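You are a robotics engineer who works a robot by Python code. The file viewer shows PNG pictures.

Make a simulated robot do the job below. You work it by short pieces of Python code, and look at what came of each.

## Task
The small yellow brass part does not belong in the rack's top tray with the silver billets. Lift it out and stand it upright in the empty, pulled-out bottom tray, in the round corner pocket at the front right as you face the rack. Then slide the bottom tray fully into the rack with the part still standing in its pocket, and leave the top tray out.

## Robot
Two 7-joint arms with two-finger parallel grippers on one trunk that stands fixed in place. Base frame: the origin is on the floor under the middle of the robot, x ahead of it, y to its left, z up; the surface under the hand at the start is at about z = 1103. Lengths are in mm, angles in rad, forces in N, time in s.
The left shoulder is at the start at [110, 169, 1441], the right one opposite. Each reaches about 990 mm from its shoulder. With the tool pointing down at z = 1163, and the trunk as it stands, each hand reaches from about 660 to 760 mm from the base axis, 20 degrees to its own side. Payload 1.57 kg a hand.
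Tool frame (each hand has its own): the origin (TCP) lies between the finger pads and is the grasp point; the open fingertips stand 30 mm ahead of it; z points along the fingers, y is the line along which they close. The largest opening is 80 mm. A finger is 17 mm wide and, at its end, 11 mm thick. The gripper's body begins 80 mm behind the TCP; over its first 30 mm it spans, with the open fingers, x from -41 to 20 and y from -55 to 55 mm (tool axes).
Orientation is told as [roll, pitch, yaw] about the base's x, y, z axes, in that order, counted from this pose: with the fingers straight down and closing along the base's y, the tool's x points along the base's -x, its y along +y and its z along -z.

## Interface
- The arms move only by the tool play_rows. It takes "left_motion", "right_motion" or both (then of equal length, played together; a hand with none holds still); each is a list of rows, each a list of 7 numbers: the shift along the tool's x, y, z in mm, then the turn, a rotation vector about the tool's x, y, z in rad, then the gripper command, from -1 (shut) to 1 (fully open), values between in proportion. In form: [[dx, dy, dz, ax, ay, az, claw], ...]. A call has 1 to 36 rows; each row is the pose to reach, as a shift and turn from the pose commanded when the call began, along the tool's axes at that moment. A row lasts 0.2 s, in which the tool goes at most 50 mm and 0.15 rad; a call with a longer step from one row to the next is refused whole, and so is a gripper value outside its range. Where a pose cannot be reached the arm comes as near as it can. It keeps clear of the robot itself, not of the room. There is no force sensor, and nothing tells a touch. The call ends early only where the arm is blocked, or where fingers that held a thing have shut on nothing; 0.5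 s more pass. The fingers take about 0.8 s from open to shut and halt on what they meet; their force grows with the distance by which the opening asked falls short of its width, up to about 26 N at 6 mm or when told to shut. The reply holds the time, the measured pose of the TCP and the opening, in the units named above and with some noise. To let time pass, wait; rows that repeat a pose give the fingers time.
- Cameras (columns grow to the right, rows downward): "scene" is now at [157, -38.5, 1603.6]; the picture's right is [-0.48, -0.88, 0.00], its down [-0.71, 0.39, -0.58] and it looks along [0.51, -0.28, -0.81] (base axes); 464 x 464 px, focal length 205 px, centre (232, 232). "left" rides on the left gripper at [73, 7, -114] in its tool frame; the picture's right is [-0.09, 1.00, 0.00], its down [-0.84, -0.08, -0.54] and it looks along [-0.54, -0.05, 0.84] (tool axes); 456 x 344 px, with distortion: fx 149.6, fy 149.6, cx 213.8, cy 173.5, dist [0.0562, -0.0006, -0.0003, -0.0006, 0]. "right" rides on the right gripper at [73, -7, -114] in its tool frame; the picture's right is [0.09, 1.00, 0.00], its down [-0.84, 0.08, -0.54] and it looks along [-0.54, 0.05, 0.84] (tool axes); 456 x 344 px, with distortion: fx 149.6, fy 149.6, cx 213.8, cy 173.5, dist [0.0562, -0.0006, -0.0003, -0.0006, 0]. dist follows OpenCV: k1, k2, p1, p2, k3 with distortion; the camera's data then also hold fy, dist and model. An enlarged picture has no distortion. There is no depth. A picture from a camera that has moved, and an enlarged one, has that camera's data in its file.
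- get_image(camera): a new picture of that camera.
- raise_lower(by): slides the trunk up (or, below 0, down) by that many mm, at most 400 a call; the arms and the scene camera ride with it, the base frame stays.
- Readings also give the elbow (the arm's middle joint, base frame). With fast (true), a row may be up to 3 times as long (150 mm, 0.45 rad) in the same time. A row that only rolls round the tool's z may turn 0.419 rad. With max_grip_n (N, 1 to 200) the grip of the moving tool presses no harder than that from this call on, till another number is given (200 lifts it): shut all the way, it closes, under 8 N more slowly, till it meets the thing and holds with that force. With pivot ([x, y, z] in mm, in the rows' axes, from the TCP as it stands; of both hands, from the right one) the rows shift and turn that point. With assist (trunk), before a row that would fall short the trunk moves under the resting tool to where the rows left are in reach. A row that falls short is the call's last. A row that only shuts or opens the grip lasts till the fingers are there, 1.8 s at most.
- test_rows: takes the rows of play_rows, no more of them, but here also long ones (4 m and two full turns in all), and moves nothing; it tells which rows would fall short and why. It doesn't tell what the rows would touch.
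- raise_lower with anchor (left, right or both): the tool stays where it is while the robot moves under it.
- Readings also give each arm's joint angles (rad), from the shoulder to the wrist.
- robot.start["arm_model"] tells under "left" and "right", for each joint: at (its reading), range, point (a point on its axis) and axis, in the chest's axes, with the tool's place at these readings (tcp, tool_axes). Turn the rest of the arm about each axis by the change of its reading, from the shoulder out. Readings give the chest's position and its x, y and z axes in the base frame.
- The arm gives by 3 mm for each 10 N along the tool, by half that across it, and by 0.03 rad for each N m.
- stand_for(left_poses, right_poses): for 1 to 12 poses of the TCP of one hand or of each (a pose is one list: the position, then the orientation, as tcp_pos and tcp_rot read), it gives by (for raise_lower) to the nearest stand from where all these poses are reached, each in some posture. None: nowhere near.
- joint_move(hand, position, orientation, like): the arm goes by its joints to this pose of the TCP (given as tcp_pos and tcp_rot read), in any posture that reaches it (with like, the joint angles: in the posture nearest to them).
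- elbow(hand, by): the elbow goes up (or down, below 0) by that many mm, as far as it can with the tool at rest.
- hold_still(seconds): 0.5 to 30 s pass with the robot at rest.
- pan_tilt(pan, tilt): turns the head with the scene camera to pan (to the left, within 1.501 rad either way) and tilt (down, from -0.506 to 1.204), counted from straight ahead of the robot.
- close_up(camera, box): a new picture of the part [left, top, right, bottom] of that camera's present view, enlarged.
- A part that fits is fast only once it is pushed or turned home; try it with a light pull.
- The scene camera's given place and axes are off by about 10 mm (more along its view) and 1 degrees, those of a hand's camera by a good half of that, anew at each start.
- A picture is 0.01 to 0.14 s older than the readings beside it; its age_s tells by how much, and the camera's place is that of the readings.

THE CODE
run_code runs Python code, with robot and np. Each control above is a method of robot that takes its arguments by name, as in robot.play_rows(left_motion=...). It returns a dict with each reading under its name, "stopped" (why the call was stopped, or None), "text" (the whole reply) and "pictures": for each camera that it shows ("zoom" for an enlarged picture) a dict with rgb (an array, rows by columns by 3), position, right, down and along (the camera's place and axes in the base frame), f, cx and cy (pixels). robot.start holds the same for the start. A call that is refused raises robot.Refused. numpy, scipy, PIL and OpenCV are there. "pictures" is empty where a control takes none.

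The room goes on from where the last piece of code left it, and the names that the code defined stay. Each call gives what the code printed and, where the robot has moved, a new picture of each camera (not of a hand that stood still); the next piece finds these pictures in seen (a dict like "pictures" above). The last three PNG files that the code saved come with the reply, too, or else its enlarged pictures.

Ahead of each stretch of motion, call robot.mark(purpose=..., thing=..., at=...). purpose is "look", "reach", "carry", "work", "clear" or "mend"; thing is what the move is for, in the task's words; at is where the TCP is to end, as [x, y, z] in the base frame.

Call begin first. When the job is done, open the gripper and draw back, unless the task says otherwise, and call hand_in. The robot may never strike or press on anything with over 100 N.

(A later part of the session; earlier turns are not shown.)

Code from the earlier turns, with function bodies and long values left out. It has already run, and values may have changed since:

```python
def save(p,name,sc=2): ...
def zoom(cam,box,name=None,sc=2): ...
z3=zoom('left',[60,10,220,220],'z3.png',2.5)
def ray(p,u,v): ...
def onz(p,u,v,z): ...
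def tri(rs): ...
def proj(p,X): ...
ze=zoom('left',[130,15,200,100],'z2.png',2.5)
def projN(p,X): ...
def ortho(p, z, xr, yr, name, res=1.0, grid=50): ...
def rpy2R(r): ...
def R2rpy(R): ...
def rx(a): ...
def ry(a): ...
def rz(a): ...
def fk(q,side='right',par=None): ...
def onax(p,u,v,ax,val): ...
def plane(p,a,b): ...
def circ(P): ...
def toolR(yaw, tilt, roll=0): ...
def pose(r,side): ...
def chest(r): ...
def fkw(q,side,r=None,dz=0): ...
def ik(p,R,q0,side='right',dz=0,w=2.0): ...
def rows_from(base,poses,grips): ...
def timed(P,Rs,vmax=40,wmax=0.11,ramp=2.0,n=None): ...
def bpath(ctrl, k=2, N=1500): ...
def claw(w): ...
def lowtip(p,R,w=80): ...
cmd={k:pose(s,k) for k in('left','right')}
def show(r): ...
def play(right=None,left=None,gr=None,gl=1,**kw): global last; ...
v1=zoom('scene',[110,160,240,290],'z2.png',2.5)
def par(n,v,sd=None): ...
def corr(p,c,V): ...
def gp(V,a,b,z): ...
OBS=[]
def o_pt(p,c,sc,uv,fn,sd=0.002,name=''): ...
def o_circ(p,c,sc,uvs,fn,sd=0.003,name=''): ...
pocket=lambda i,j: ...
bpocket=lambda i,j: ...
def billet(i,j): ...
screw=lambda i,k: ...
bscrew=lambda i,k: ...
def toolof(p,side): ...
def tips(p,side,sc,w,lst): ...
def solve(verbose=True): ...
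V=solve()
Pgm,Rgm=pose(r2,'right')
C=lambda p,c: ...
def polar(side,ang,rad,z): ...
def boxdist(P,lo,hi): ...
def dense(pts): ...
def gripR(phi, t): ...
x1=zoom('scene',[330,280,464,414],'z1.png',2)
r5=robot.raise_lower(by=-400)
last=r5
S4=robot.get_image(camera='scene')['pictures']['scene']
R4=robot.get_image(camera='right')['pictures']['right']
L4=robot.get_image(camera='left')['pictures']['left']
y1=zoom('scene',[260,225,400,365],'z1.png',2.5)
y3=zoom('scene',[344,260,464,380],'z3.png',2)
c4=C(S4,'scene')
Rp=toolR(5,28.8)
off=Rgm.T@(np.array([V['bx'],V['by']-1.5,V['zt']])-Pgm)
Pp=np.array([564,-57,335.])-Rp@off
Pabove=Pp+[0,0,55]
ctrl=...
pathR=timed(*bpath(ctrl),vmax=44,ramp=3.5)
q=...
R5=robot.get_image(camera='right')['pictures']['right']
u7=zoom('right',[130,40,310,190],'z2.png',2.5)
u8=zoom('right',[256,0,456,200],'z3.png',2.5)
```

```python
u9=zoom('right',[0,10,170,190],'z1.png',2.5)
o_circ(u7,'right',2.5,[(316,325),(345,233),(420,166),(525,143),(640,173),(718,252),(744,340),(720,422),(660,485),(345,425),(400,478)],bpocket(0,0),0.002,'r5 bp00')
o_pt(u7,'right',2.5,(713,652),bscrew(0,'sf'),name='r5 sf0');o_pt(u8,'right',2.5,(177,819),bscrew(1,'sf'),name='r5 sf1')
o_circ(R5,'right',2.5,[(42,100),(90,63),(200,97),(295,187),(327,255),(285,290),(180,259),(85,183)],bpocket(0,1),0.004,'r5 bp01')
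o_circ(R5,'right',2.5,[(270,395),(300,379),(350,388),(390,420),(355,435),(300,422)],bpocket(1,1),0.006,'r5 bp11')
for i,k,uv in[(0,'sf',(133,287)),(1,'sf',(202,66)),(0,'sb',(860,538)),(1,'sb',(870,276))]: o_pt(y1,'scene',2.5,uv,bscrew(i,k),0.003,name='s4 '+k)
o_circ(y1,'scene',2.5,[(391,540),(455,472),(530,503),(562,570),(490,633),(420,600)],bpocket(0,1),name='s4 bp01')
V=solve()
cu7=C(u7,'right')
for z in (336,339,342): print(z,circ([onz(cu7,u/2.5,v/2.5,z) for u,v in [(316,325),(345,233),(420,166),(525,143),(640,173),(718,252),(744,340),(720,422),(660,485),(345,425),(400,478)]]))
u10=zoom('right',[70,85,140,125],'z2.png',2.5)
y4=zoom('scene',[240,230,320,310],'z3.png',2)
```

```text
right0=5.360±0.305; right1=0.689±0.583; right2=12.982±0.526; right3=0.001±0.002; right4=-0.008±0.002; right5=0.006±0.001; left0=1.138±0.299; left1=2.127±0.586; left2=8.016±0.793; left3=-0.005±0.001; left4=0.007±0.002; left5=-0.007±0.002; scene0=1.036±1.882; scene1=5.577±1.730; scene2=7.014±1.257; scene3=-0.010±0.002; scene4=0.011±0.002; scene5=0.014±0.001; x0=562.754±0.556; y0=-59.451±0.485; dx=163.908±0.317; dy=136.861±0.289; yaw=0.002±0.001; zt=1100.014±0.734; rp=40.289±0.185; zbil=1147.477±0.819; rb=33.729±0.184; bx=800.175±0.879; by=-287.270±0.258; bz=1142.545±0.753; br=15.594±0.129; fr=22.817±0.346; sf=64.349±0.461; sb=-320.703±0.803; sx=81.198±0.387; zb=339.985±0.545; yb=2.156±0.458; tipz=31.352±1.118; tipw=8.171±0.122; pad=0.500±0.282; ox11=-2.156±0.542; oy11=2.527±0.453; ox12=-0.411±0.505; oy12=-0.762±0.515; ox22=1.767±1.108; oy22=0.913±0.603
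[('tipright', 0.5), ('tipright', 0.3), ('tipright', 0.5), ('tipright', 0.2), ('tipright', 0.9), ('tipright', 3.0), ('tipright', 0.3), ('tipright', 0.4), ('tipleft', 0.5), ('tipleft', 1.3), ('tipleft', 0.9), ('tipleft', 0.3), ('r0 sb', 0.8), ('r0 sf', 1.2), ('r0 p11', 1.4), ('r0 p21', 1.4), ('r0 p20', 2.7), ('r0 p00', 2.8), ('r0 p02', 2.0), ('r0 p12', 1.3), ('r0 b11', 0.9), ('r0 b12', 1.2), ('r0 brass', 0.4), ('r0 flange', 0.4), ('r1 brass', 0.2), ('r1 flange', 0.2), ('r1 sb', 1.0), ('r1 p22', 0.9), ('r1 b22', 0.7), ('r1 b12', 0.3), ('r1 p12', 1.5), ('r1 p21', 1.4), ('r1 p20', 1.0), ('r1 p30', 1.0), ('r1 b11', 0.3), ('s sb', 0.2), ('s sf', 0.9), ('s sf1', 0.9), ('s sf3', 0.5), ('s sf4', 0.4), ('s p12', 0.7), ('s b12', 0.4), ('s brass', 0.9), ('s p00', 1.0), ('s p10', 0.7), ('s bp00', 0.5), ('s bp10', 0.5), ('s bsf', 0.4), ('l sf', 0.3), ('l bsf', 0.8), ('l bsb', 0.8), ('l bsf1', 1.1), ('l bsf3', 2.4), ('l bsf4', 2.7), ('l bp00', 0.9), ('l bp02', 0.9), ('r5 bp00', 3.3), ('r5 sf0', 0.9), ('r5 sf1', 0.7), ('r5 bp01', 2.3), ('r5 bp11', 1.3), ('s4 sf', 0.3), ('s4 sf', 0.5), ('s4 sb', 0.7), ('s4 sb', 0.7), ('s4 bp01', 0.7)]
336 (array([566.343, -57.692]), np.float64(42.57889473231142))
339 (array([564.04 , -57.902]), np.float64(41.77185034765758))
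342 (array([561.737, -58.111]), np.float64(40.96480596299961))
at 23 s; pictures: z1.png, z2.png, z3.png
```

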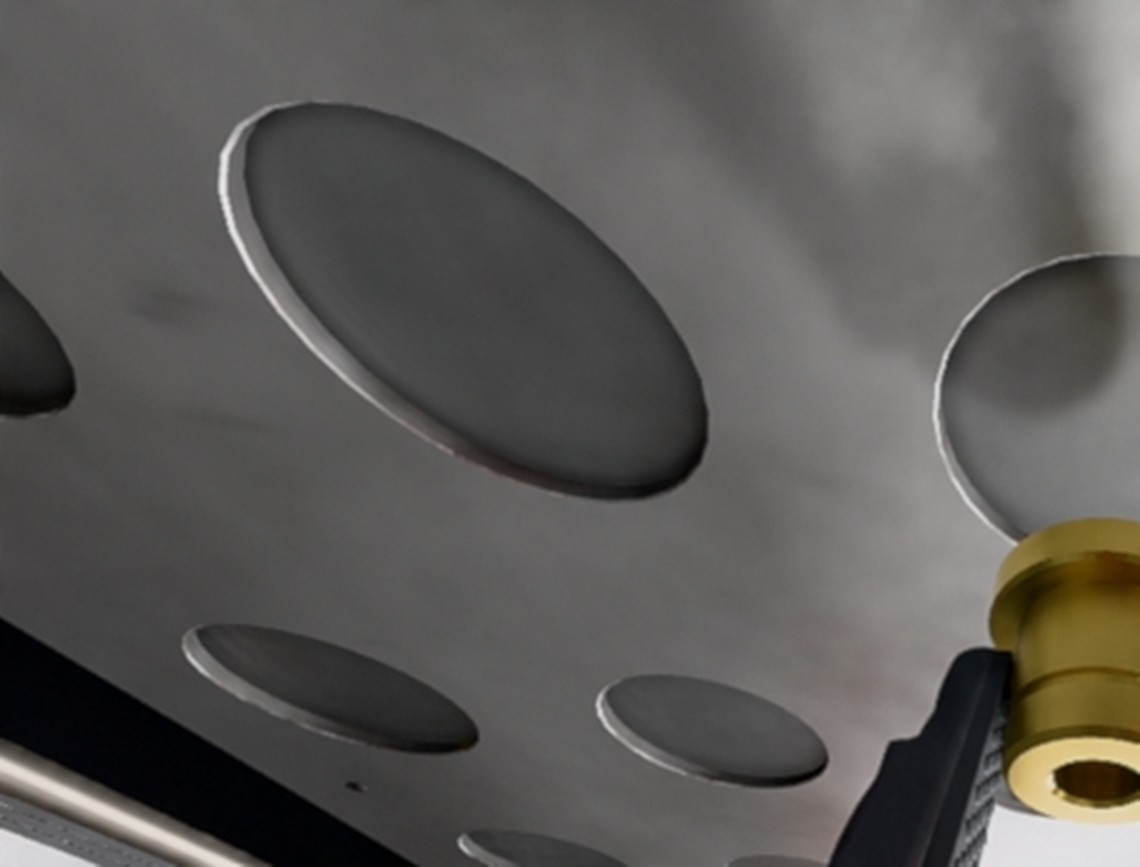

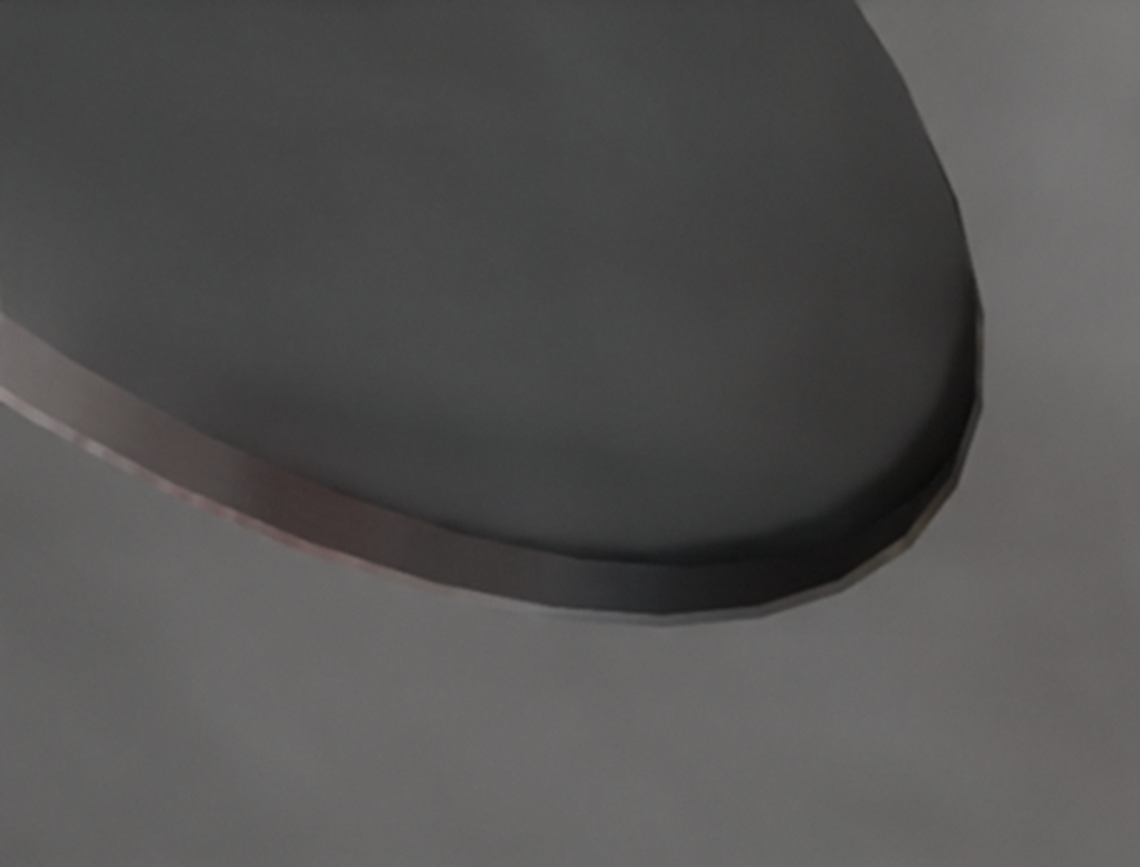

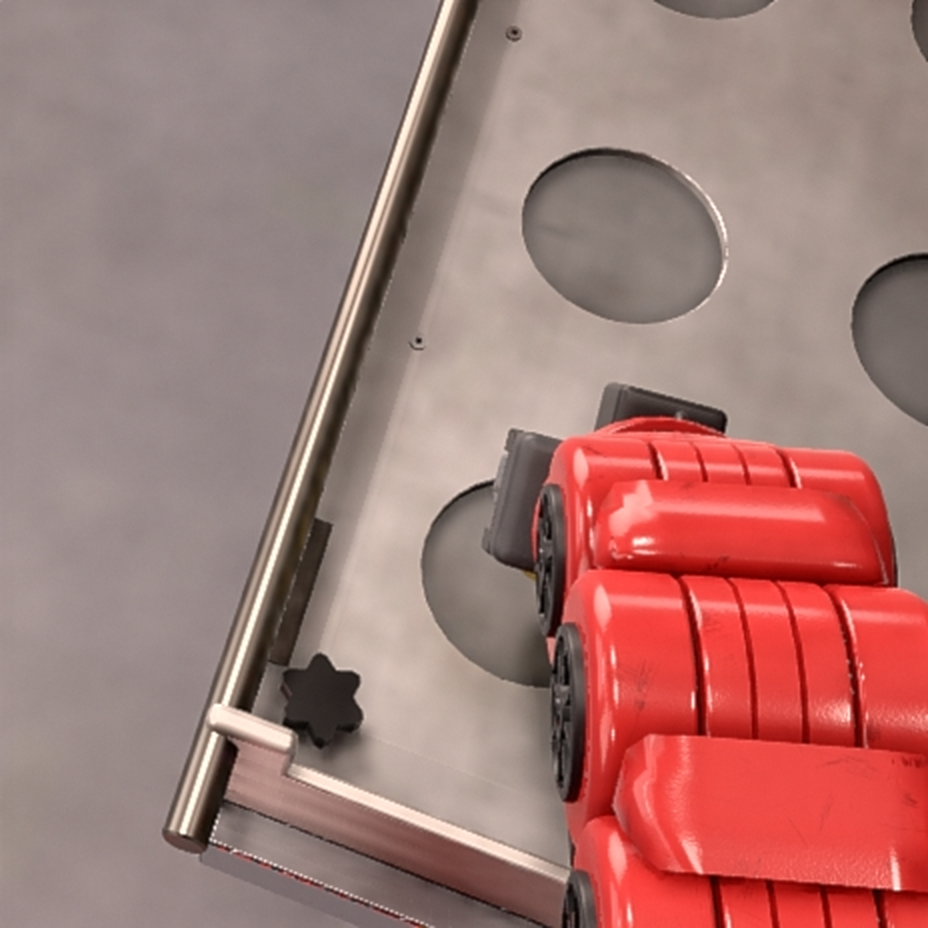

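```python
par('rpb',41.5)
OBS[:]=[(n,(lambda V,f=f:f({**V,'rp':V['rpb']})) if ' bp' in n else f) for n,f in OBS]
# front bar of the bottom tray, as a cylinder along the tray's x
for n_,v in(('bary',91),('barz',46),('barr',9)): par(n_,v)
def o_bar(p,c,sc,uvs,name,top=False):
    def f(V):
        q=corr(p,c,V);A=gp(V,0,V['bary']+(0 if top else V['yb']),V['zt' if top else 'zb']+V['barz']);ax=rz(V['yaw'])[:,0];out=[]
        for u,v in uvs:
            o,d=ray(q,u/sc,v/sc);n=np.cross(d,ax);n/=np.linalg.norm(n)
            out.append((abs(n@(A-o))-V['barr'])/np.linalg.norm(A-o)/0.003)
        return np.array(out)
    OBS.append((name,f))
o_bar(u8,'right',2.5,[(975,8),(700,322),(500,553),(320,765),(1135,45),(800,365),(500,652),(338,806)],'r5 bar')
o_bar(y4,'scene',2,[(441,0),(476,0),(165,828),(207,838)],'s bar')
o_bar(ze,'left',2.5,[(670,72),(709,72),(829,860)],'l bar')
o_bar(z3,'left',2.5,[(0,200),(418,845),(0,380),(350,862)],'l topbar',True)
V=solve()
cu=C(u10,'right');e=onz(cu,665/2.5,614/2.5,V['zb']-0.5);o,d=ray(cu,680/2.5,565/2.5)
t=np.linalg.norm((e-o)[:2])/np.linalg.norm(d[:2]);print('floor',e,o+t*d)
cu=C(u9,'right');e=onz(cu,228/2.5,180/2.5,V['zb']-0.5);o,d=ray(cu,245/2.5,170/2.5)
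t=np.linalg.norm((e-o)[:2])/np.linalg.norm(d[:2]);print('floor',e,o+t*d)
print('pocket',gp(V,0,V['yb'],V['zb']),'bar',gp(V,60,V['yb']+V['bary'],V['zb']+V['barz']))
```

```text
right0=4.782±0.268; right1=2.158±0.495; right2=10.672±0.481; right3=0.007±0.002; right4=-0.004±0.002; right5=0.008±0.001; left0=0.778±0.261; left1=3.086±0.487; left2=6.107±0.708; left3=-0.003±0.001; left4=0.009±0.001; left5=-0.008±0.002; scene0=-0.238±1.667; scene1=0.246±1.570; scene2=8.109±1.092; scene3=-0.015±0.002; scene4=0.012±0.002; scene5=0.015±0.001; x0=562.520±0.482; y0=-60.213±0.375; dx=161.301±0.280; dy=135.278±0.249; yaw=0.001±0.001; zt=1102.468±0.602; rp=38.156±0.179; zbil=1150.086±0.765; rb=33.262±0.185; bx=797.695±0.801; by=-286.643±0.238; bz=1144.553±0.664; br=15.523±0.125; fr=23.019±0.339; sf=65.862±0.403; sb=-318.285±0.643; sx=80.979±0.350; zb=339.785±0.421; yb=2.397±0.348; tipz=30.645±0.927; tipw=8.243±0.118; pad=0.913±0.254; ox11=-0.979±0.530; oy11=2.051±0.430; ox12=0.500±0.498; oy12=-1.863±0.510; ox22=2.539±1.118; oy22=0.537±0.566; rpb=41.958±0.149; bary=92.023±0.475; barz=44.106±0.494; barr=7.609±0.199
[('tipright', 0.3), ('tipright', 0.2), ('tipright', 0.2), ('tipright', 0.1), ('tipright', 0.8), ('tipright', 3.1), ('tipright', 0.4), ('tipright', 0.3), ('tipleft', 0.5), ('tipleft', 1.4), ('tipleft', 0.9), ('tipleft', 0.2), ('r0 sb', 0.5), ('r0 sf', 0.8), ('r0 p11', 0.7), ('r0 p21', 0.5), ('r0 p20', 2.1), ('r0 p00', 1.1), ('r0 p02', 1.0), ('r0 p12', 0.6), ('r0 b11', 1.0), ('r0 b12', 1.2), ('r0 brass', 0.5), ('r0 flange', 0.4), ('r1 brass', 0.3), ('r1 flange', 0.2), ('r1 sb', 0.8), ('r1 p22', 0.2), ('r1 b22', 0.7), ('r1 b12', 0.6), ('r1 p12', 0.8), ('r1 p21', 0.5), ('r1 p20', 0.4), ('r1 p30', 0.3), ('r1 b11', 0.3), ('s sb', 0.2), ('s sf', 0.2), ('s sf1', 0.2), ('s sf3', 0.1), ('s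 sf4', 0.1), ('s p12', 0.2), ('s b12', 0.3), ('s brass', 0.7), ('s p00', 0.1), ('s p10', 0.1), ('s bp00', 0.2), ('s bp10', 0.1), ('s bsf', 0.1), ('l sf', 0.3), ('l bsf', 0.3), ('l bsb', 0.3), ('l bsf1', 0.5), ('l bsf3', 0.3), ('l bsf4', 0.3), ('l bp00', 0.2), ('l bp02', 0.3), ('r5 bp00', 0.5), ('r5 sf0', 0.8), ('r5 sf1', 0.5), ('r5 bp01', 0.8), ('r5 bp11', 0.5), ('s4 sf', 0.3), ('s4 sf', 0.2), ('s4 sb', 0.3), ('s4 sb', 0.2), ('s4 bp01', 0.2), ('r5 bar', 0.6), ('s bar', 0.3), ('l bar', 0.1), ('l topbar', 2.1)]
floor [ 603.193 -184.347  339.285] [ 602.868 -184.797  334.301]
floor [ 537.582 -225.23   339.285] [ 537.868 -225.058  334.771]
pocket [562.518 -57.816 339.785] bar [622.446  34.254 383.89 ]
at 23 s; pictures: none, as the robot has not moved
```

```python
Pp=np.array([562.5,-57.8,334.6])-Rp@off+np.array([2.0,0.5,-2.3])
path=timed(*bpath([cmd['right'],(Pp,Rp)]),vmax=15,ramp=2.5)
print([p.round(1) for p,_ in path])
robot.mark(purpose='carry',thing='yellow brass part',at=[float(v) for v in Pp])
r7=play(right=path,gr=-1)
u11=zoom('right',[140,110,280,215],'z1.png',2.5)
u12=zoom('right',[120,80,300,215],'z2.png',2.5)
```

```text
[array([555. , -58.5, 432. ]), array([555. , -58.5, 424.5]), array([555.1, -58.6, 411.9]), array([555.3, -58.6, 399.4]), array([555.4, -58.7, 386.8]), array([555.4, -58.7, 379.3]), array([555.5, -58.8, 376.8])]
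right err [-0.853  0.16   1.398] [-0.001 -0.001 -0.004]
clock: 24.9
left_tcp_pos: [453.9, 614.5, 739.0]
left_tcp_rot: [-0.005, 0.004, 0.907]
left_width: 80.1
left_joint angles: [1.658, 0.604, -0.478, 0.075, 0.223, -0.667, 0.284]
left_elbow: [296.2, 501.5, 972.0]
right_tcp_pos: [554.6, -58.6, 378.2]
right_tcp_rot: [-0.001, -0.504, 0.084]
right_width: 33.3
right_joint angles: [-0.318, 0.016, 0.005, 0.459, -0.103, -0.464, 0.229]
right_elbow: [245.6, -128.6, 576.8]
right joints allow a turn about the tool's z of: [3.491, -4.014]
trunk travel left (down, up): [-354.0, 536.0]
chest position: [1.5, 0.8, 952.7]
chest axes: [[1.0, 0.0, -0.0021], [0.0, 1.0, -0.0014], [0.0021, 0.0014, 1.0]]
head pan, tilt: [0.401, 0.948]
at 25 s; pictures: scene, right, z1.png, z2.png
```

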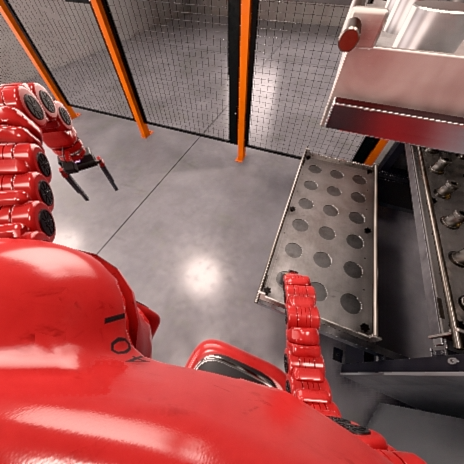

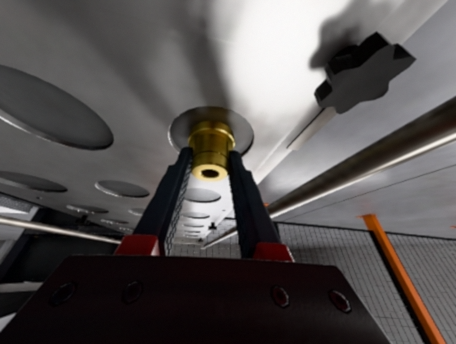

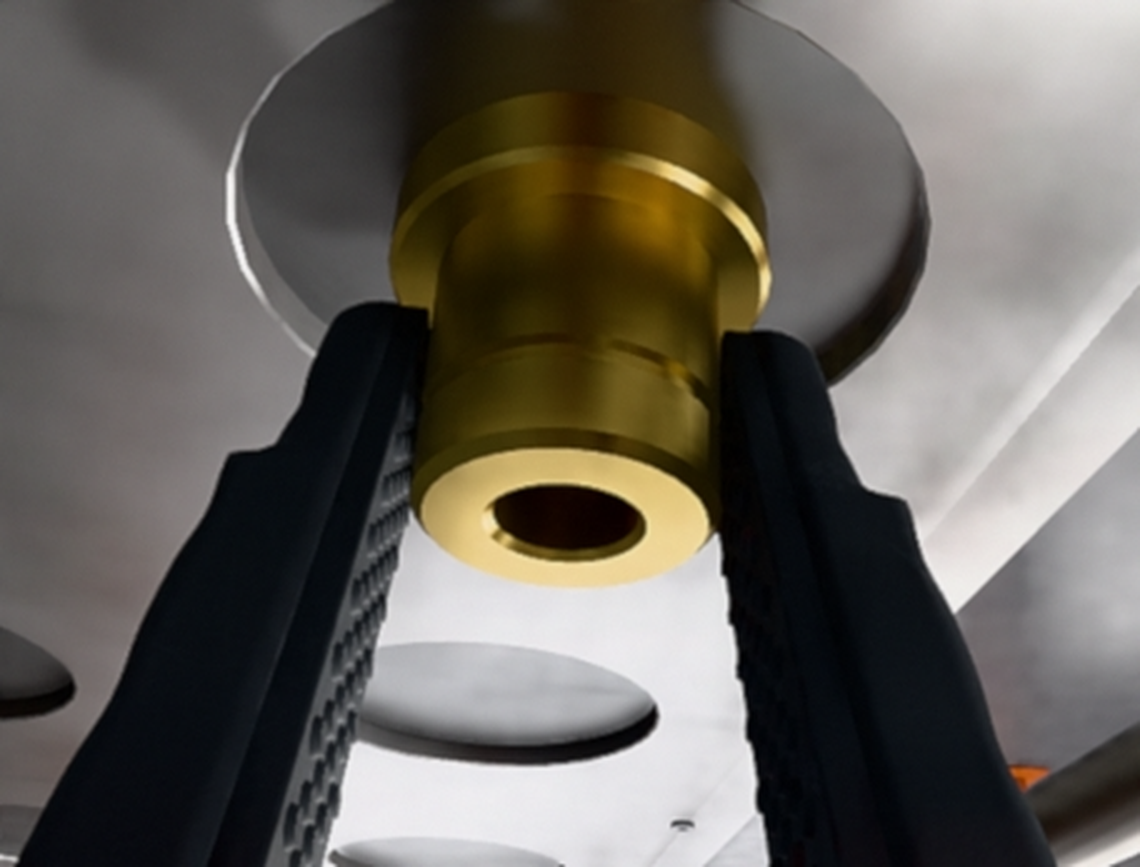

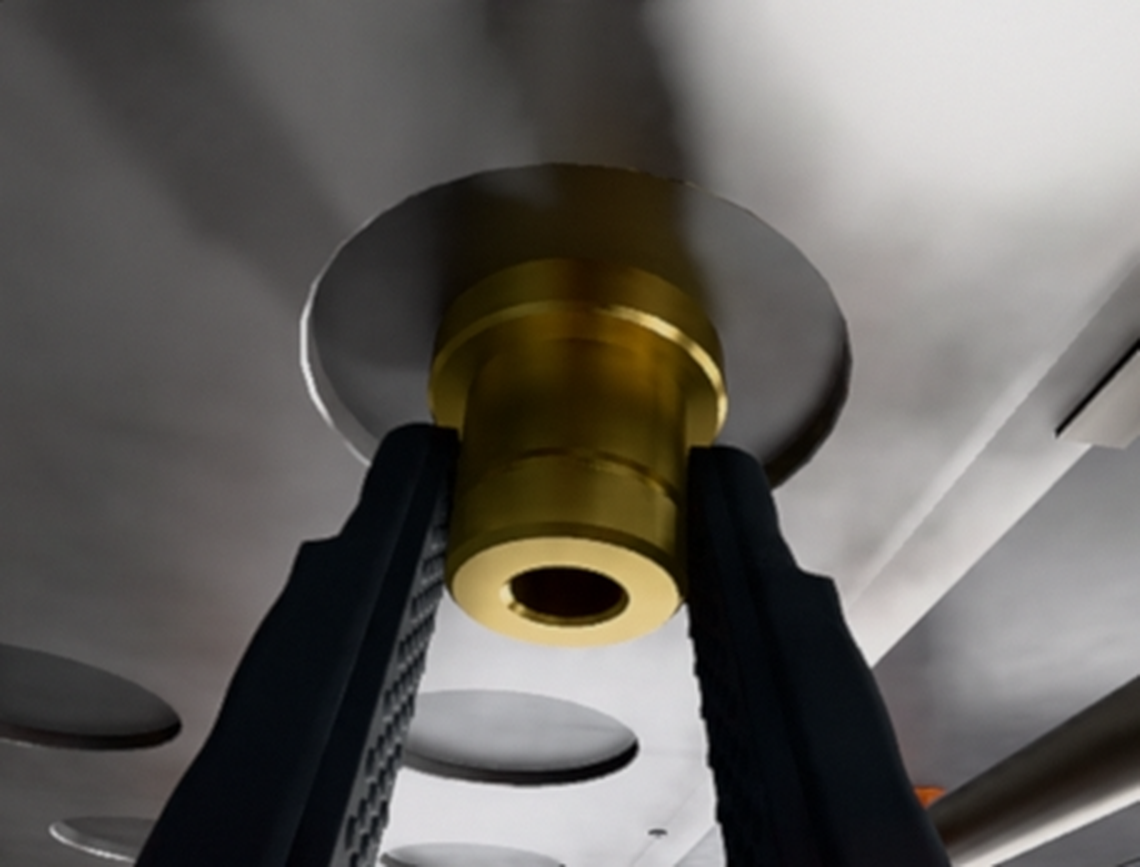

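```python
cu=C(u12,'right')
for z in (337,339,341): print(z,circ([onz(cu,u/2.5,v/2.5,z) for u,v in [(299,340),(312,282),(370,219),(460,178),(570,163),(690,181),(790,240),(840,303),(853,365),(835,425),(790,477),(322,417),(355,452)]]))
print('part bottom',pose(r7,'right')[0]+pose(r7,'right')[1]@off)
# closed trays' bars
for nm,p,uv,z in [('2nd',x1,(585/2,512/2),V['zt']-254.2+V['barz']),('3rd',x1,(261/2,549/2),V['zb']+254.2+V['barz']),('3rd b',y3,(892/2,688/2),V['zb']+254.2+V['barz']),('bottom',y4,(184/2,841/2),V['zb']+V['barz']),('top',v1,(364/2.5,1068/2.5),V['zt']+V['barz'])]:
    print(nm,onz(C(p,'scene'),*uv,z))
Rb=gripR(35,30);print(Rb)
Bar=np.array([620,34.3,383.9]);Pbar=Bar-10*Rb[:,2]
def fingerpts(p,R,w):
    return np.array([p+R@np.array([x,sy*(w/2+t),z]) for x in(-9,0,9) for sy in(-1,1) for z in np.arange(-80,32,5.5) for t in(0,11 if z>0 else 18)])
def clear(p,R,w):
    F=fingerpts(p,R,w)
    dpart=np.hypot(np.maximum(0,np.linalg.norm(F[:,:2]-[563.5,-57.5],axis=1)-17),np.maximum(0,F[:,2]-377)).min()
    dbar=(np.linalg.norm(F[:,1:]-Bar[1:],axis=1)-8).min()
    dplate=boxdist(F,[450,-400,300],[1500,28,343]).min()
    return np.round([dpart,dbar,dplate],1)
ctrl=[cmd['right'],(cmd['right'][0]+[-5,0,62],Rp),(np.array([570,30,462.]),gripR(22,30)),(Pbar-62*Rb[:,2],Rb),(Pbar,Rb)]
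pathB=timed(*bpath(ctrl),vmax=26,wmax=0.12,ramp=2.5)
ws=np.interp(np.arange(len(pathB)),[0,4,8],[60,60,44])
q=np.array(last['right_joint angles'])
for (p,R),w in zip(pathB,ws):
    q,e=ik(p,R,q);print(p.round(),w,q,round(e,1),clear(p,R,w))
push=[(Pbar+[0,-d,0],Rb) for d in np.linspace(48,480,10)]
for p,R in push:
    q,e=ik(p,R,q);print(p.round(),q,round(e,1))
print(fkw(q,'right')[2].round())
print(robot.test_rows(right_motion=rows_from(cmd['right'],pathB+push,0))['text'])
```

```text
337 (array([565.321, -57.6  ]), np.float64(42.90202311543503))
339 (array([562.975, -57.845]), np.float64(42.06351454620581))
341 (array([560.629, -58.089]), np.float64(41.225005976971836))
part bottom [563.715 -57.208 333.709]
2nd [ 409.902 -447.044  892.373]
3rd [ 408.912 -447.625  638.09 ]
3rd b [ 408.897 -447.31   638.09 ]
bottom [408.176  33.298 383.89 ]
top [ 407.925   31.709 1146.573]
[[-0.866  0.     0.5  ]
 [-0.287  0.819 -0.497]
 [-0.41  -0.574 -0.709]]
[555. -59. 382.] 60.0 [-0.315  0.022  0.007  0.456 -0.097 -0.467  0.223] 0.0 [12.6 36.9  8.3]
[554. -57. 397.] 60.0 [-0.325  0.021  0.007  0.473 -0.105 -0.489  0.225] 0.0 [12.4 38.  22.8]
[554. -51. 420.] 60.0 [-0.371  0.026  0.01   0.494 -0.148 -0.525  0.25 ] 0.0 [15.3 36.8 45.3]
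[556. -36. 440.] 60.0 [-0.471  0.042  0.021  0.498 -0.233 -0.559  0.307] 0.0 [35.4 30.6 62.4]
[560. -14. 450.] 60.0 [-0.603  0.069  0.037  0.476 -0.341 -0.581  0.383] 0.0 [49.2 23.8 69.6]
[566.  10. 455.] 56.0 [-0.73   0.105  0.052  0.434 -0.444 -0.593  0.454] 0.0 [59.3 22.7 72.1]
[572.  33. 455.] 52.0 [-0.837  0.148  0.062  0.372 -0.538 -0.591  0.521] 0.0 [71.5 26.3 74.2]
[579.  54. 445.] 48.0 [-0.915  0.198  0.065  0.286 -0.618 -0.567  0.604] 0.0 [79.1 25.9 70.9]
[592.  57. 425.] 44.0 [-0.934  0.242  0.071  0.198 -0.657 -0.519  0.698] 0.0 [73.5 16.  53.3]
[605.  48. 405.] 44.0 [-0.928  0.275  0.081  0.126 -0.68  -0.467  0.782] 0.0 [65.3 13.4 32.6]
[613.  42. 394.] 44.0 [-0.915  0.301  0.084  0.075 -0.71  -0.429  0.848] 0.0 [62.5 14.  19.9]
[615.  39. 391.] 44.0 [-0.905  0.313  0.082  0.052 -0.73  -0.414  0.881] 0.0 [62.1 14.  15.7]
[615.  -9. 391.] [-0.849  0.22   0.094  0.186 -0.641 -0.468  0.675] 0.0
[615. -57. 391.] [-0.792  0.169  0.117  0.249 -0.576 -0.482  0.57 ] 0.0
[ 615. -105.  391.] [-0.726  0.131  0.143  0.293 -0.509 -0.485  0.492] 0.0
[ 615. -153.  391.] [-0.65   0.101  0.172  0.322 -0.436 -0.478  0.427] 0.0
[ 615. -201.  391.] [-0.566  0.079  0.203  0.34  -0.356 -0.464  0.368] 0.0
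[ 615. -249.  391.] [-0.481  0.065  0.237  0.348 -0.271 -0.443  0.311] 0.0
[ 615. -297.  391.] [-0.4    0.058  0.272  0.346 -0.181 -0.416  0.252] 0.0
[ 615. -345.  391.] [-0.33   0.059  0.308  0.332 -0.086 -0.382  0.184] 0.0
[ 615. -393.  391.] [-0.274  0.067  0.342  0.307  0.012 -0.343  0.101] 0.0
[ 615. -441.  391.] [-0.232  0.085  0.37   0.268  0.111 -0.298 -0.015] 0.0
[[ 107. -169. 1039.]
 [ 107. -169.  954.]
 [ 112. -168.  896.]
 [ 121. -166.  839.]
 [ 135. -163.  784.]
 [ 153. -180.  732.]
 [ 173. -216.  691.]
 [ 206. -246.  655.]
 [ 250. -270.  627.]
 [ 303. -285.  609.]
 [ 360. -291.  602.]
 [ 414. -296.  596.]
 [ 465. -311.  576.]
 [ 507. -334.  544.]
 [ 537. -364.  501.]
 [ 615. -441.  391.]]
every row is in reach
at 25 s; pictures: scene
```

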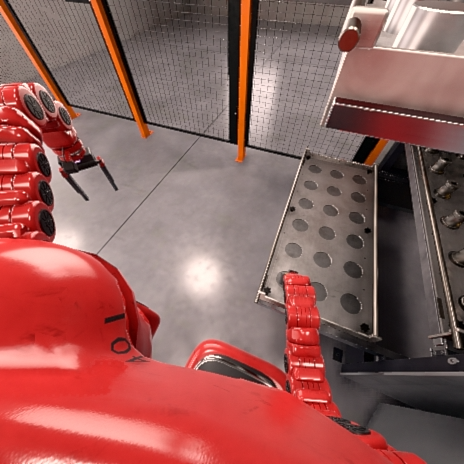

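```python
Rb=gripR(40,33)
Bar=np.array([590,34.3,383.7]);Pbar=Bar-10*Rb[:,2]+[1,0,-1.2]
ctrl=[cmd['right'],(cmd['right'][0]+[-3,0,62],Rp),(np.array([556,28,460.]),gripR(24,31)),(Pbar-60*Rb[:,2],Rb),(Pbar,Rb)]
pathB=timed(*bpath(ctrl),vmax=24,wmax=0.12,ramp=2.5)
ws=np.interp(np.arange(len(pathB)),[0,4,8],[60,60,44])
q=np.array(last['right_joint angles'])
for (p,R),w in zip(pathB,ws):
    q,e=ik(p,R,q);print(p.round(),w,q,round(e,1),clear(p,R,w),(p+R@[73,-7,-114]).round())
push=[(Pbar+[0,-d,0],Rb) for d in np.linspace(48,483,10)]
for p,R in push:
    q,e=ik(p,R,q)
a=fkw(q,'right')[2];print(q,a[-6:].round(),'to trays above',boxdist(dense(a),[400,-900,550],[1600,-438,1000]).min(),'post',boxdist(dense(a),[345,-900,0],[440,-440,1400]).min())
print(robot.test_rows(right_motion=rows_from(cmd['right'],pathB+push,0))['text'])
```

```text
[555. -59. 381.] 60.0 [-0.315  0.022  0.007  0.455 -0.097 -0.466  0.223] 0.0 [12.5 36.9  7.8] [437. -76. 446.]
[555. -58. 394.] 60.0 [-0.323  0.022  0.007  0.47  -0.103 -0.485  0.224] 0.0 [12.6 37.9 20.7] [437. -75. 459.]
[554. -53. 416.] 60.0 [-0.361  0.024  0.01   0.49  -0.139 -0.518  0.244] 0.0 [12.5 37.9 41.2] [436. -67. 481.]
[554. -41. 435.] 60.0 [-0.445  0.034  0.019  0.5   -0.212 -0.55   0.292] 0.0 [29.8 32.7 57.8] [435. -51. 499.]
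[554. -23. 447.] 60.0 [-0.574  0.053  0.035  0.49  -0.318 -0.576  0.364] 0.0 [45.1 26.1 66.9] [434. -25. 511.]
[555.  -2. 452.] 56.0 [-0.71   0.079  0.052  0.46  -0.426 -0.593  0.439] 0.0 [53.7 21.2 69.2] [434.   5. 514.]
[555.  20. 453.] 52.0 [-0.832  0.111  0.064  0.415 -0.523 -0.601  0.504] 0.0 [63.3 20.9 70. ] [434.  35. 512.]
[555.  40. 449.] 48.0 [-0.931  0.145  0.071  0.358 -0.609 -0.596  0.568] 0.0 [71.6 22.2 69.1] [433.  61. 505.]
[555.  56. 437.] 44.0 [-1.006  0.183  0.071  0.282 -0.685 -0.574  0.651] 0.0 [75.2 19.9 63.2] [432.  83. 488.]
[564.  57. 417.] 44.0 [-1.027  0.219  0.076  0.204 -0.724 -0.534  0.743] 0.0 [65.5 13.7 46.2] [441.  87. 466.]
[576.  49. 401.] 44.0 [-1.021  0.244  0.085  0.148 -0.739 -0.493  0.814] 0.0 [52.8 13.9 27.5] [453.  79. 448.]
[583.  42. 392.] 44.0 [-1.014  0.259  0.092  0.115 -0.749 -0.468  0.856] 0.0 [46.6 13.3 16.3] [460.  72. 439.]
[586.  40. 389.] 44.0 [-1.011  0.264  0.094  0.104 -0.753 -0.459  0.87 ] 0.0 [45.1 13.2 12.7] [462.  70. 436.]
[-0.311  0.017  0.419  0.298  0.049 -0.288  0.195] [[ 319. -296.  591.]
 [ 373. -295.  580.]
 [ 425. -306.  558.]
 [ 468. -327.  527.]
 [ 501. -360.  489.]
 [ 586. -443.  389.]] to trays above 99.52637377483867 post 100.61923821635166
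every row is in reach
at 25 s; pictures: scene
```

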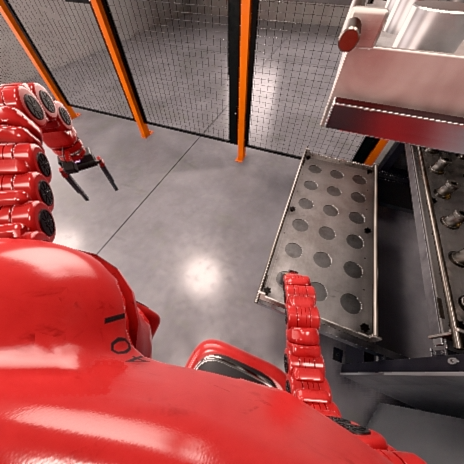

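```python
Bar=np.array([597,34.3,383.7]);Pbar=Bar-10*Rb[:,2]+[1,0,-1.2]
ctrl=[cmd['right'],(cmd['right'][0]+[-3,0,62],Rp),(np.array([558,28,460.]),gripR(24,31)),(Pbar-60*Rb[:,2],Rb),(Pbar,Rb)]
pathB=timed(*bpath(ctrl),vmax=24,wmax=0.12,ramp=2.5)
ws=np.interp(np.arange(len(pathB)),[0,4,8],[60,60,44])
t=robot.test_rows(right_motion=rows_from(cmd['right'],pathB,0))['text'];print(t)
assert t.startswith('every')
robot.mark(purpose='clear',thing='yellow brass part',at=[float(v) for v in cmd['right'][0]])
r8=play(right=[cmd['right']],gr=claw(60))
assert r8['right_width']>52
robot.mark(purpose='reach',thing='bottom tray',at=[float(v) for v in Pbar])
r9=play(right=pathB,gr=[claw(w) for w in ws])
R6=robot.get_image(camera='right')['pictures']['right'];save(R6,'z1.png',2.5)
y5=zoom('scene',[235,235,315,315],'z2.png',2)
```

```text
every row is in reach
right err [-2.353 -0.94  -0.202] [-0.001 -0.001 -0.004]
clock: 25.6
left_tcp_pos: [453.9, 614.4, 739.1]
left_tcp_rot: [-0.005, 0.002, 0.906]
left_width: 80.1
left_joint angles: [1.658, 0.604, -0.478, 0.075, 0.223, -0.667, 0.284]
left_elbow: [294.9, 500.4, 969.2]
right_tcp_pos: [553.1, -59.7, 376.6]
right_tcp_rot: [-0.001, -0.504, 0.084]
right_width: 60.0
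right_joint angles: [-0.318, 0.016, 0.005, 0.459, -0.105, -0.463, 0.23]
right_elbow: [247.5, -126.3, 573.8]
right joints allow a turn about the tool's z of: [3.491, -4.014]
trunk travel left (down, up): [-354.0, 536.0]
chest position: [1.4, 0.8, 952.7]
chest axes: [[1.0, 0.0, -0.002], [0.0, 1.0, -0.0014], [0.002, 0.0014, 1.0]]
head pan, tilt: [0.401, 0.948]
right err [-2.554  0.609 -0.725] [-0.004  0.001 -0.004]
clock: 28.6
left_tcp_pos: [453.9, 614.4, 739.0]
left_tcp_rot: [-0.005, 0.002, 0.906]
left_width: 80.1
left_joint angles: [1.662, 0.604, -0.48, 0.075, 0.222, -0.667, 0.286]
left_elbow: [296.0, 500.1, 968.9]
right_tcp_pos: [590.0, 40.3, 388.2]
right_tcp_rot: [-0.789, -0.428, 0.393]
right_width: 44.4
right_joint angles: [-1.052, 0.267, 0.12, 0.098, -0.721, -0.456, 0.873]
right_elbow: [316.5, 68.0, 641.5]
right joints allow a turn about the tool's z of: [2.094, -4.189]
trunk travel left (down, up): [-354.0, 536.0]
chest position: [1.4, 1.9, 954.2]
chest axes: [[1.0, 0.0, -0.0022], [0.0, 1.0, -0.0021], [0.0022, 0.0021, 1.0]]
head pan, tilt: [0.401, 0.948]
at 29 s; pictures: scene, right, z1.png, z2.png
```

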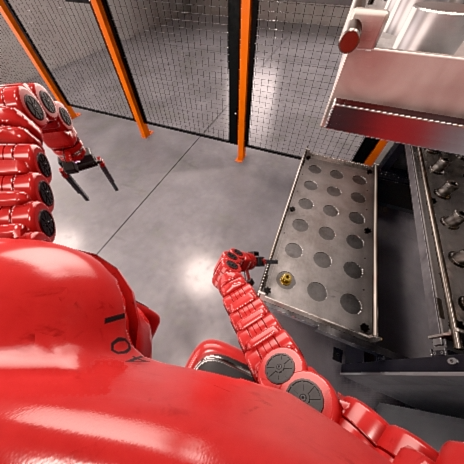

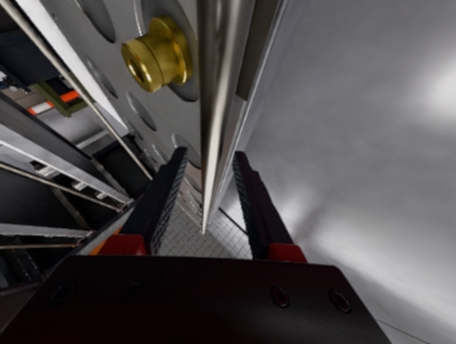

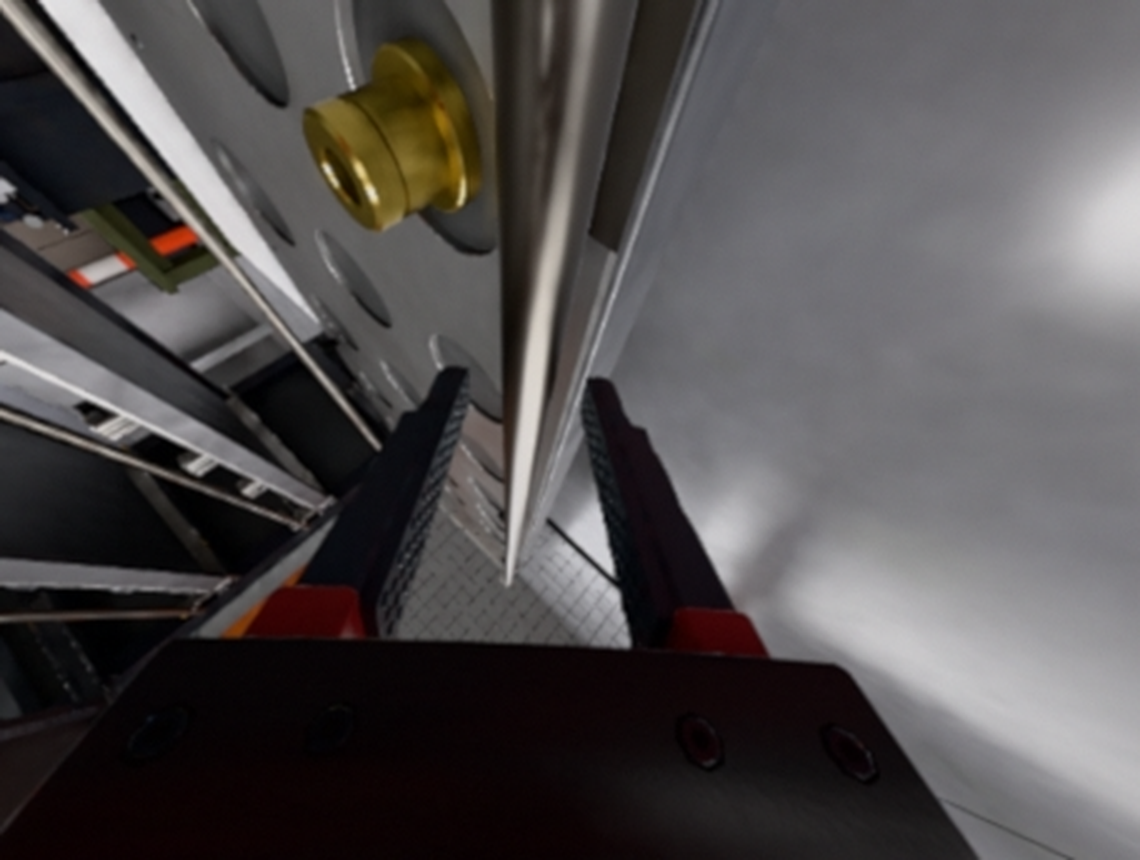

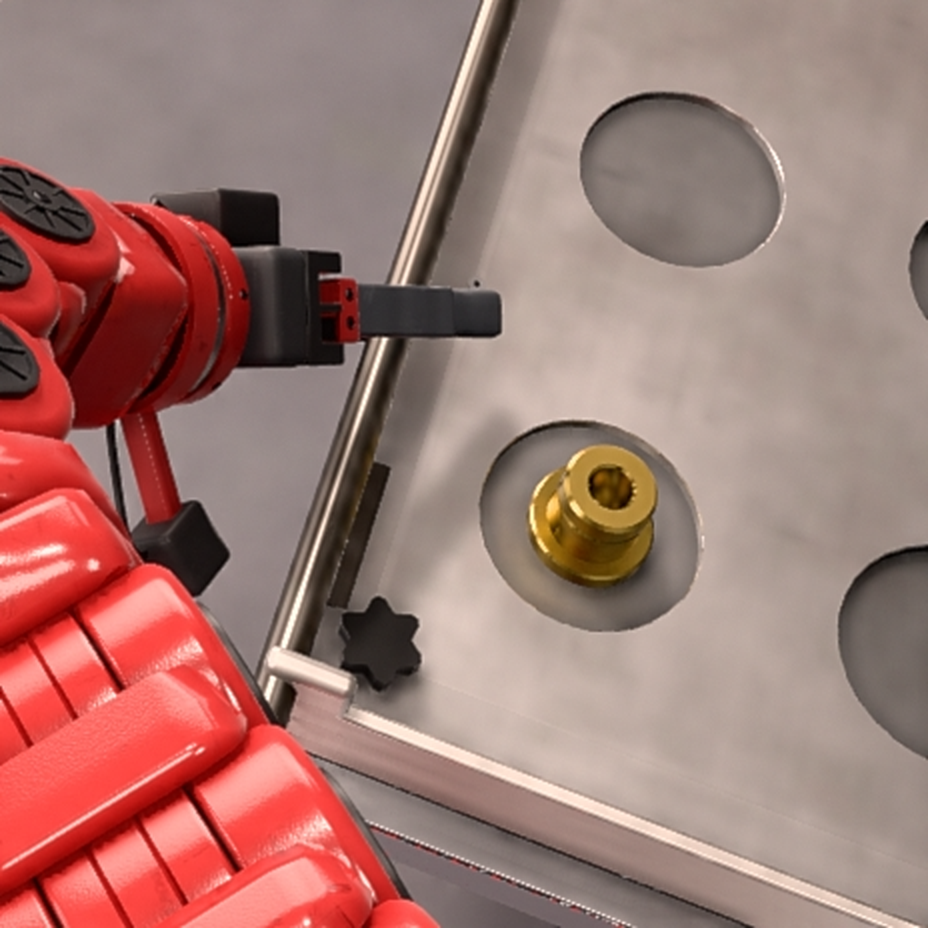

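```python
P0=cmd['right'][0].copy()
path=timed(*bpath([(P0,Rb),(P0+[0,-436,0],Rb)]),vmax=24,ramp=5)
t=robot.test_rows(right_motion=rows_from(cmd['right'],path+[(P0+[0,-490,0],Rb)],-1))['text'];print(t,len(path))
assert t.startswith('every')
robot.mark(purpose='work',thing='bottom tray',at=[float(v) for v in P0+[0,-482,0]])
r10=play(right=[cmd['right']]+path,gr=-1)
a=fkw(last['right_joint angles'],'right')[2];print(a.round())
y6=zoom('scene',[324,250,464,390],'z1.png',2)
R7=robot.get_image(camera='right')['pictures']['right'];save(R7,'z2.png',2.5)
```

```text
every row is in reach 24
right err [-1.454  6.109  0.575] [ 0.009 -0.     0.003]
clock: 34.4
left_tcp_pos: [452.9, 616.4, 739.6]
left_tcp_rot: [-0.006, 0.002, 0.907]
left_width: 80.1
left_joint angles: [1.658, 0.604, -0.476, 0.073, 0.222, -0.665, 0.281]
left_elbow: [295.1, 498.3, 969.3]
right_tcp_pos: [591.1, -390.2, 389.5]
right_tcp_rot: [-0.777, -0.434, 0.395]
right_width: 15.6
right_joint angles: [-0.347, 0.005, 0.387, 0.339, -0.044, -0.34, 0.281]
right_elbow: [266.5, -275.2, 596.1]
right joints allow a turn about the tool's z of: [4.712, -3.665]
trunk travel left (down, up): [-354.0, 536.0]
chest position: [3.0, 1.2, 955.4]
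chest axes: [[1.0, 0.0003, -0.0023], [-0.0003, 1.0, -0.0011], [0.0023, 0.0011, 1.0]]
head pan, tilt: [0.401, 0.948]
[[ 108. -169. 1041.]
 [ 108. -169.  956.]
 [ 109. -169.  899.]
 [ 109. -169.  841.]
 [ 110. -168.  783.]
 [ 118. -189.  730.]
 [ 133. -226.  689.]
 [ 164. -255.  651.]
 [ 209. -272.  619.]
 [ 263. -276.  598.]
 [ 319. -265.  590.]
 [ 372. -254.  583.]
 [ 426. -258.  563.]
 [ 471. -276.  532.]
 [ 504. -308.  494.]
 [ 590. -390.  394.]]
at 34 s; pictures: scene, right, z1.png, z2.png
```

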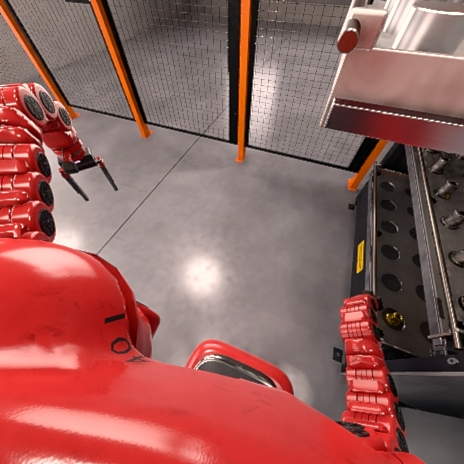

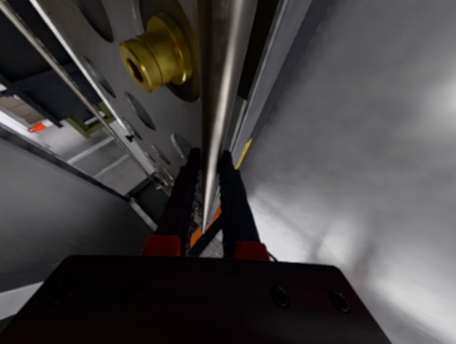

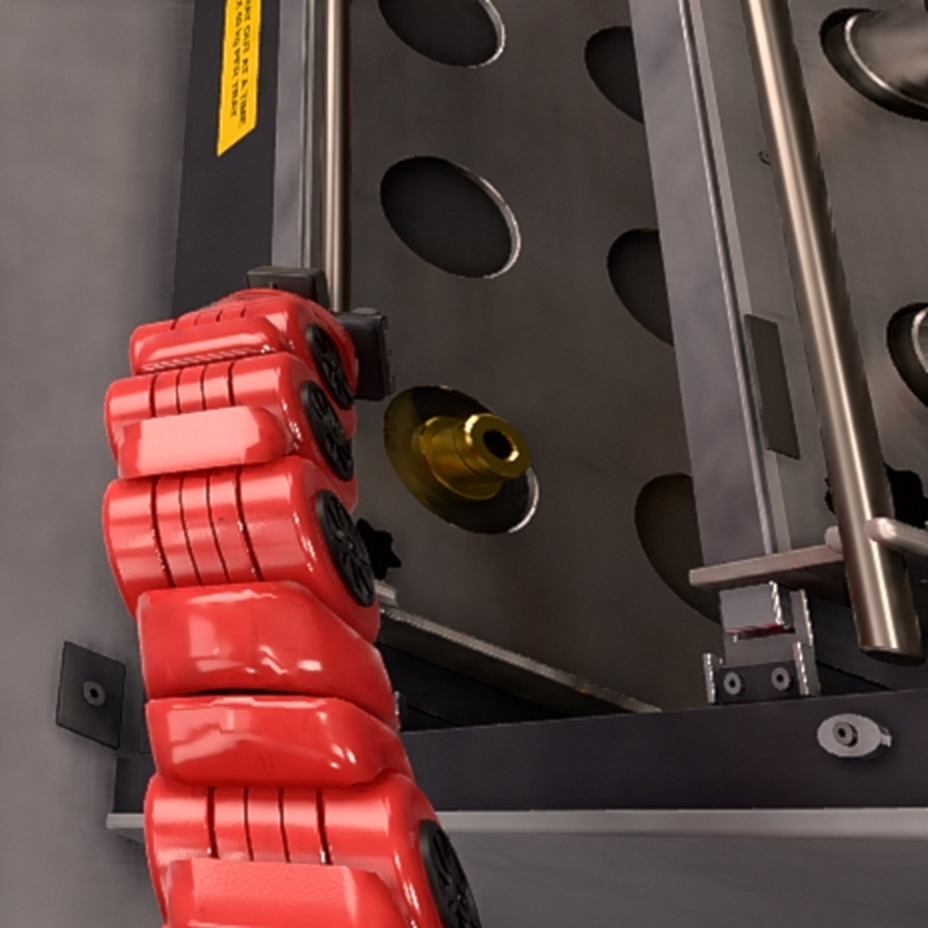

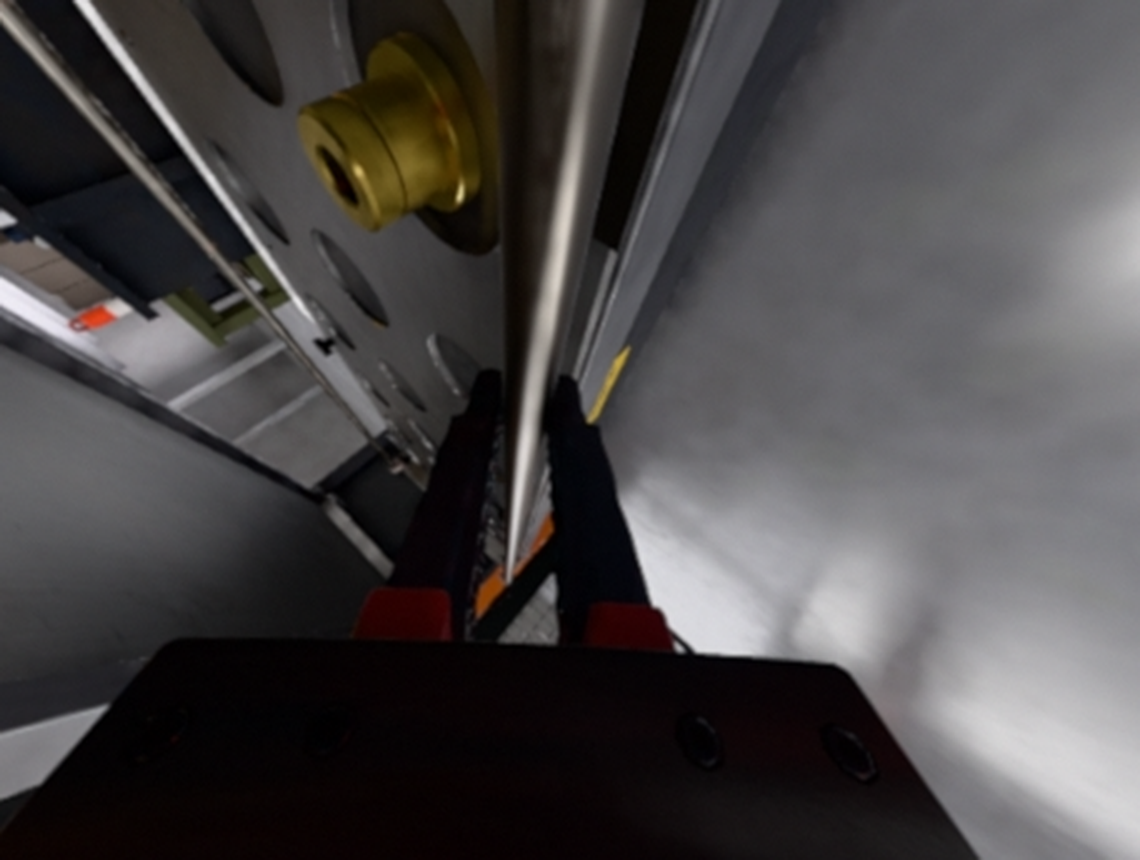

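```python
c6=C(y6,'scene')
pk=circ([onz(c6,u/2,v/2,V['zb']) for u,v in [(380,192),(395,163),(425,155),(470,170),(508,205),(521,245),(505,272),(470,277),(425,260),(392,226)]]);print('pocket row 1',pk,'=> bar y',pk[0][1]+V['bary'])
print('bar',[onz(c6,u/2,v/2,383.9) for u,v in [(338,5),(337,260)]])
print('3rd bar',[onz(c6,u/2,v/2,638.1) for u,v in [(892,652),(768,3)]])
print('post front',[onax(c6,u/2,v/2,0,352) for u,v in [(110,822),(900,822)]],[onz(c6,108/2,822/2,0)])
```

```text
pocket row 1 (array([ 724.379, -487.913]), np.float64(41.900837066127295)) => bar y -395.8906617144216
bar [array([ 829.951, -395.566,  383.9  ]), array([ 638.517, -396.038,  383.9  ])]
3rd bar [array([ 409.782, -446.889,  638.1  ]), array([ 697.942, -448.563,  638.1  ])]
post front [array([ 352.   , -439.469,   25.715]), array([ 352.   , -437.708,  639.494])] [array([ 355.631, -448.552,    0.   ])]
at 34 s; pictures: none, as the robot has not moved
```

```python
P1=cmd['right'][0].copy()
path=timed(*bpath([(P1,Rb),(P1+[0,-56.5,0],Rb)]),vmax=13,ramp=3)
robot.mark(purpose='work',thing='bottom tray',at=[float(v) for v in P1+[0,-46,0]])
r11=play(right=path,gr=-1)
y7=zoom('scene',[324,250,464,390],'z1.png',2)
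R8=robot.get_image(camera='right')['pictures']['right'];save(R8,'z2.png',2.5)
```

```text
right err [-0.654 12.209  0.975] [ 0.014 -0.     0.002]
clock: 36.4
left_tcp_pos: [453.3, 616.4, 739.5]
left_tcp_rot: [-0.006, 0.002, 0.906]
left_width: 80.1
left_joint angles: [1.658, 0.604, -0.478, 0.075, 0.222, -0.665, 0.283]
left_elbow: [295.1, 498.3, 969.3]
right_tcp_pos: [591.9, -440.6, 389.9]
right_tcp_rot: [-0.771, -0.436, 0.391]
right_width: 15.6
right_joint angles: [-0.304, 0.019, 0.422, 0.297, 0.075, -0.286, 0.182]
right_elbow: [264.9, -302.3, 604.8]
right joints allow a turn about the tool's z of: [6.283, -4.538]
trunk travel left (down, up): [-354.0, 536.0]
chest position: [2.2, 2.0, 954.0]
chest axes: [[1.0, 0.0008, -0.0022], [-0.0008, 1.0, -0.0017], [0.0022, 0.0017, 1.0]]
head pan, tilt: [0.401, 0.948]
at 36 s; pictures: scene, right, z1.png, z2.png
```

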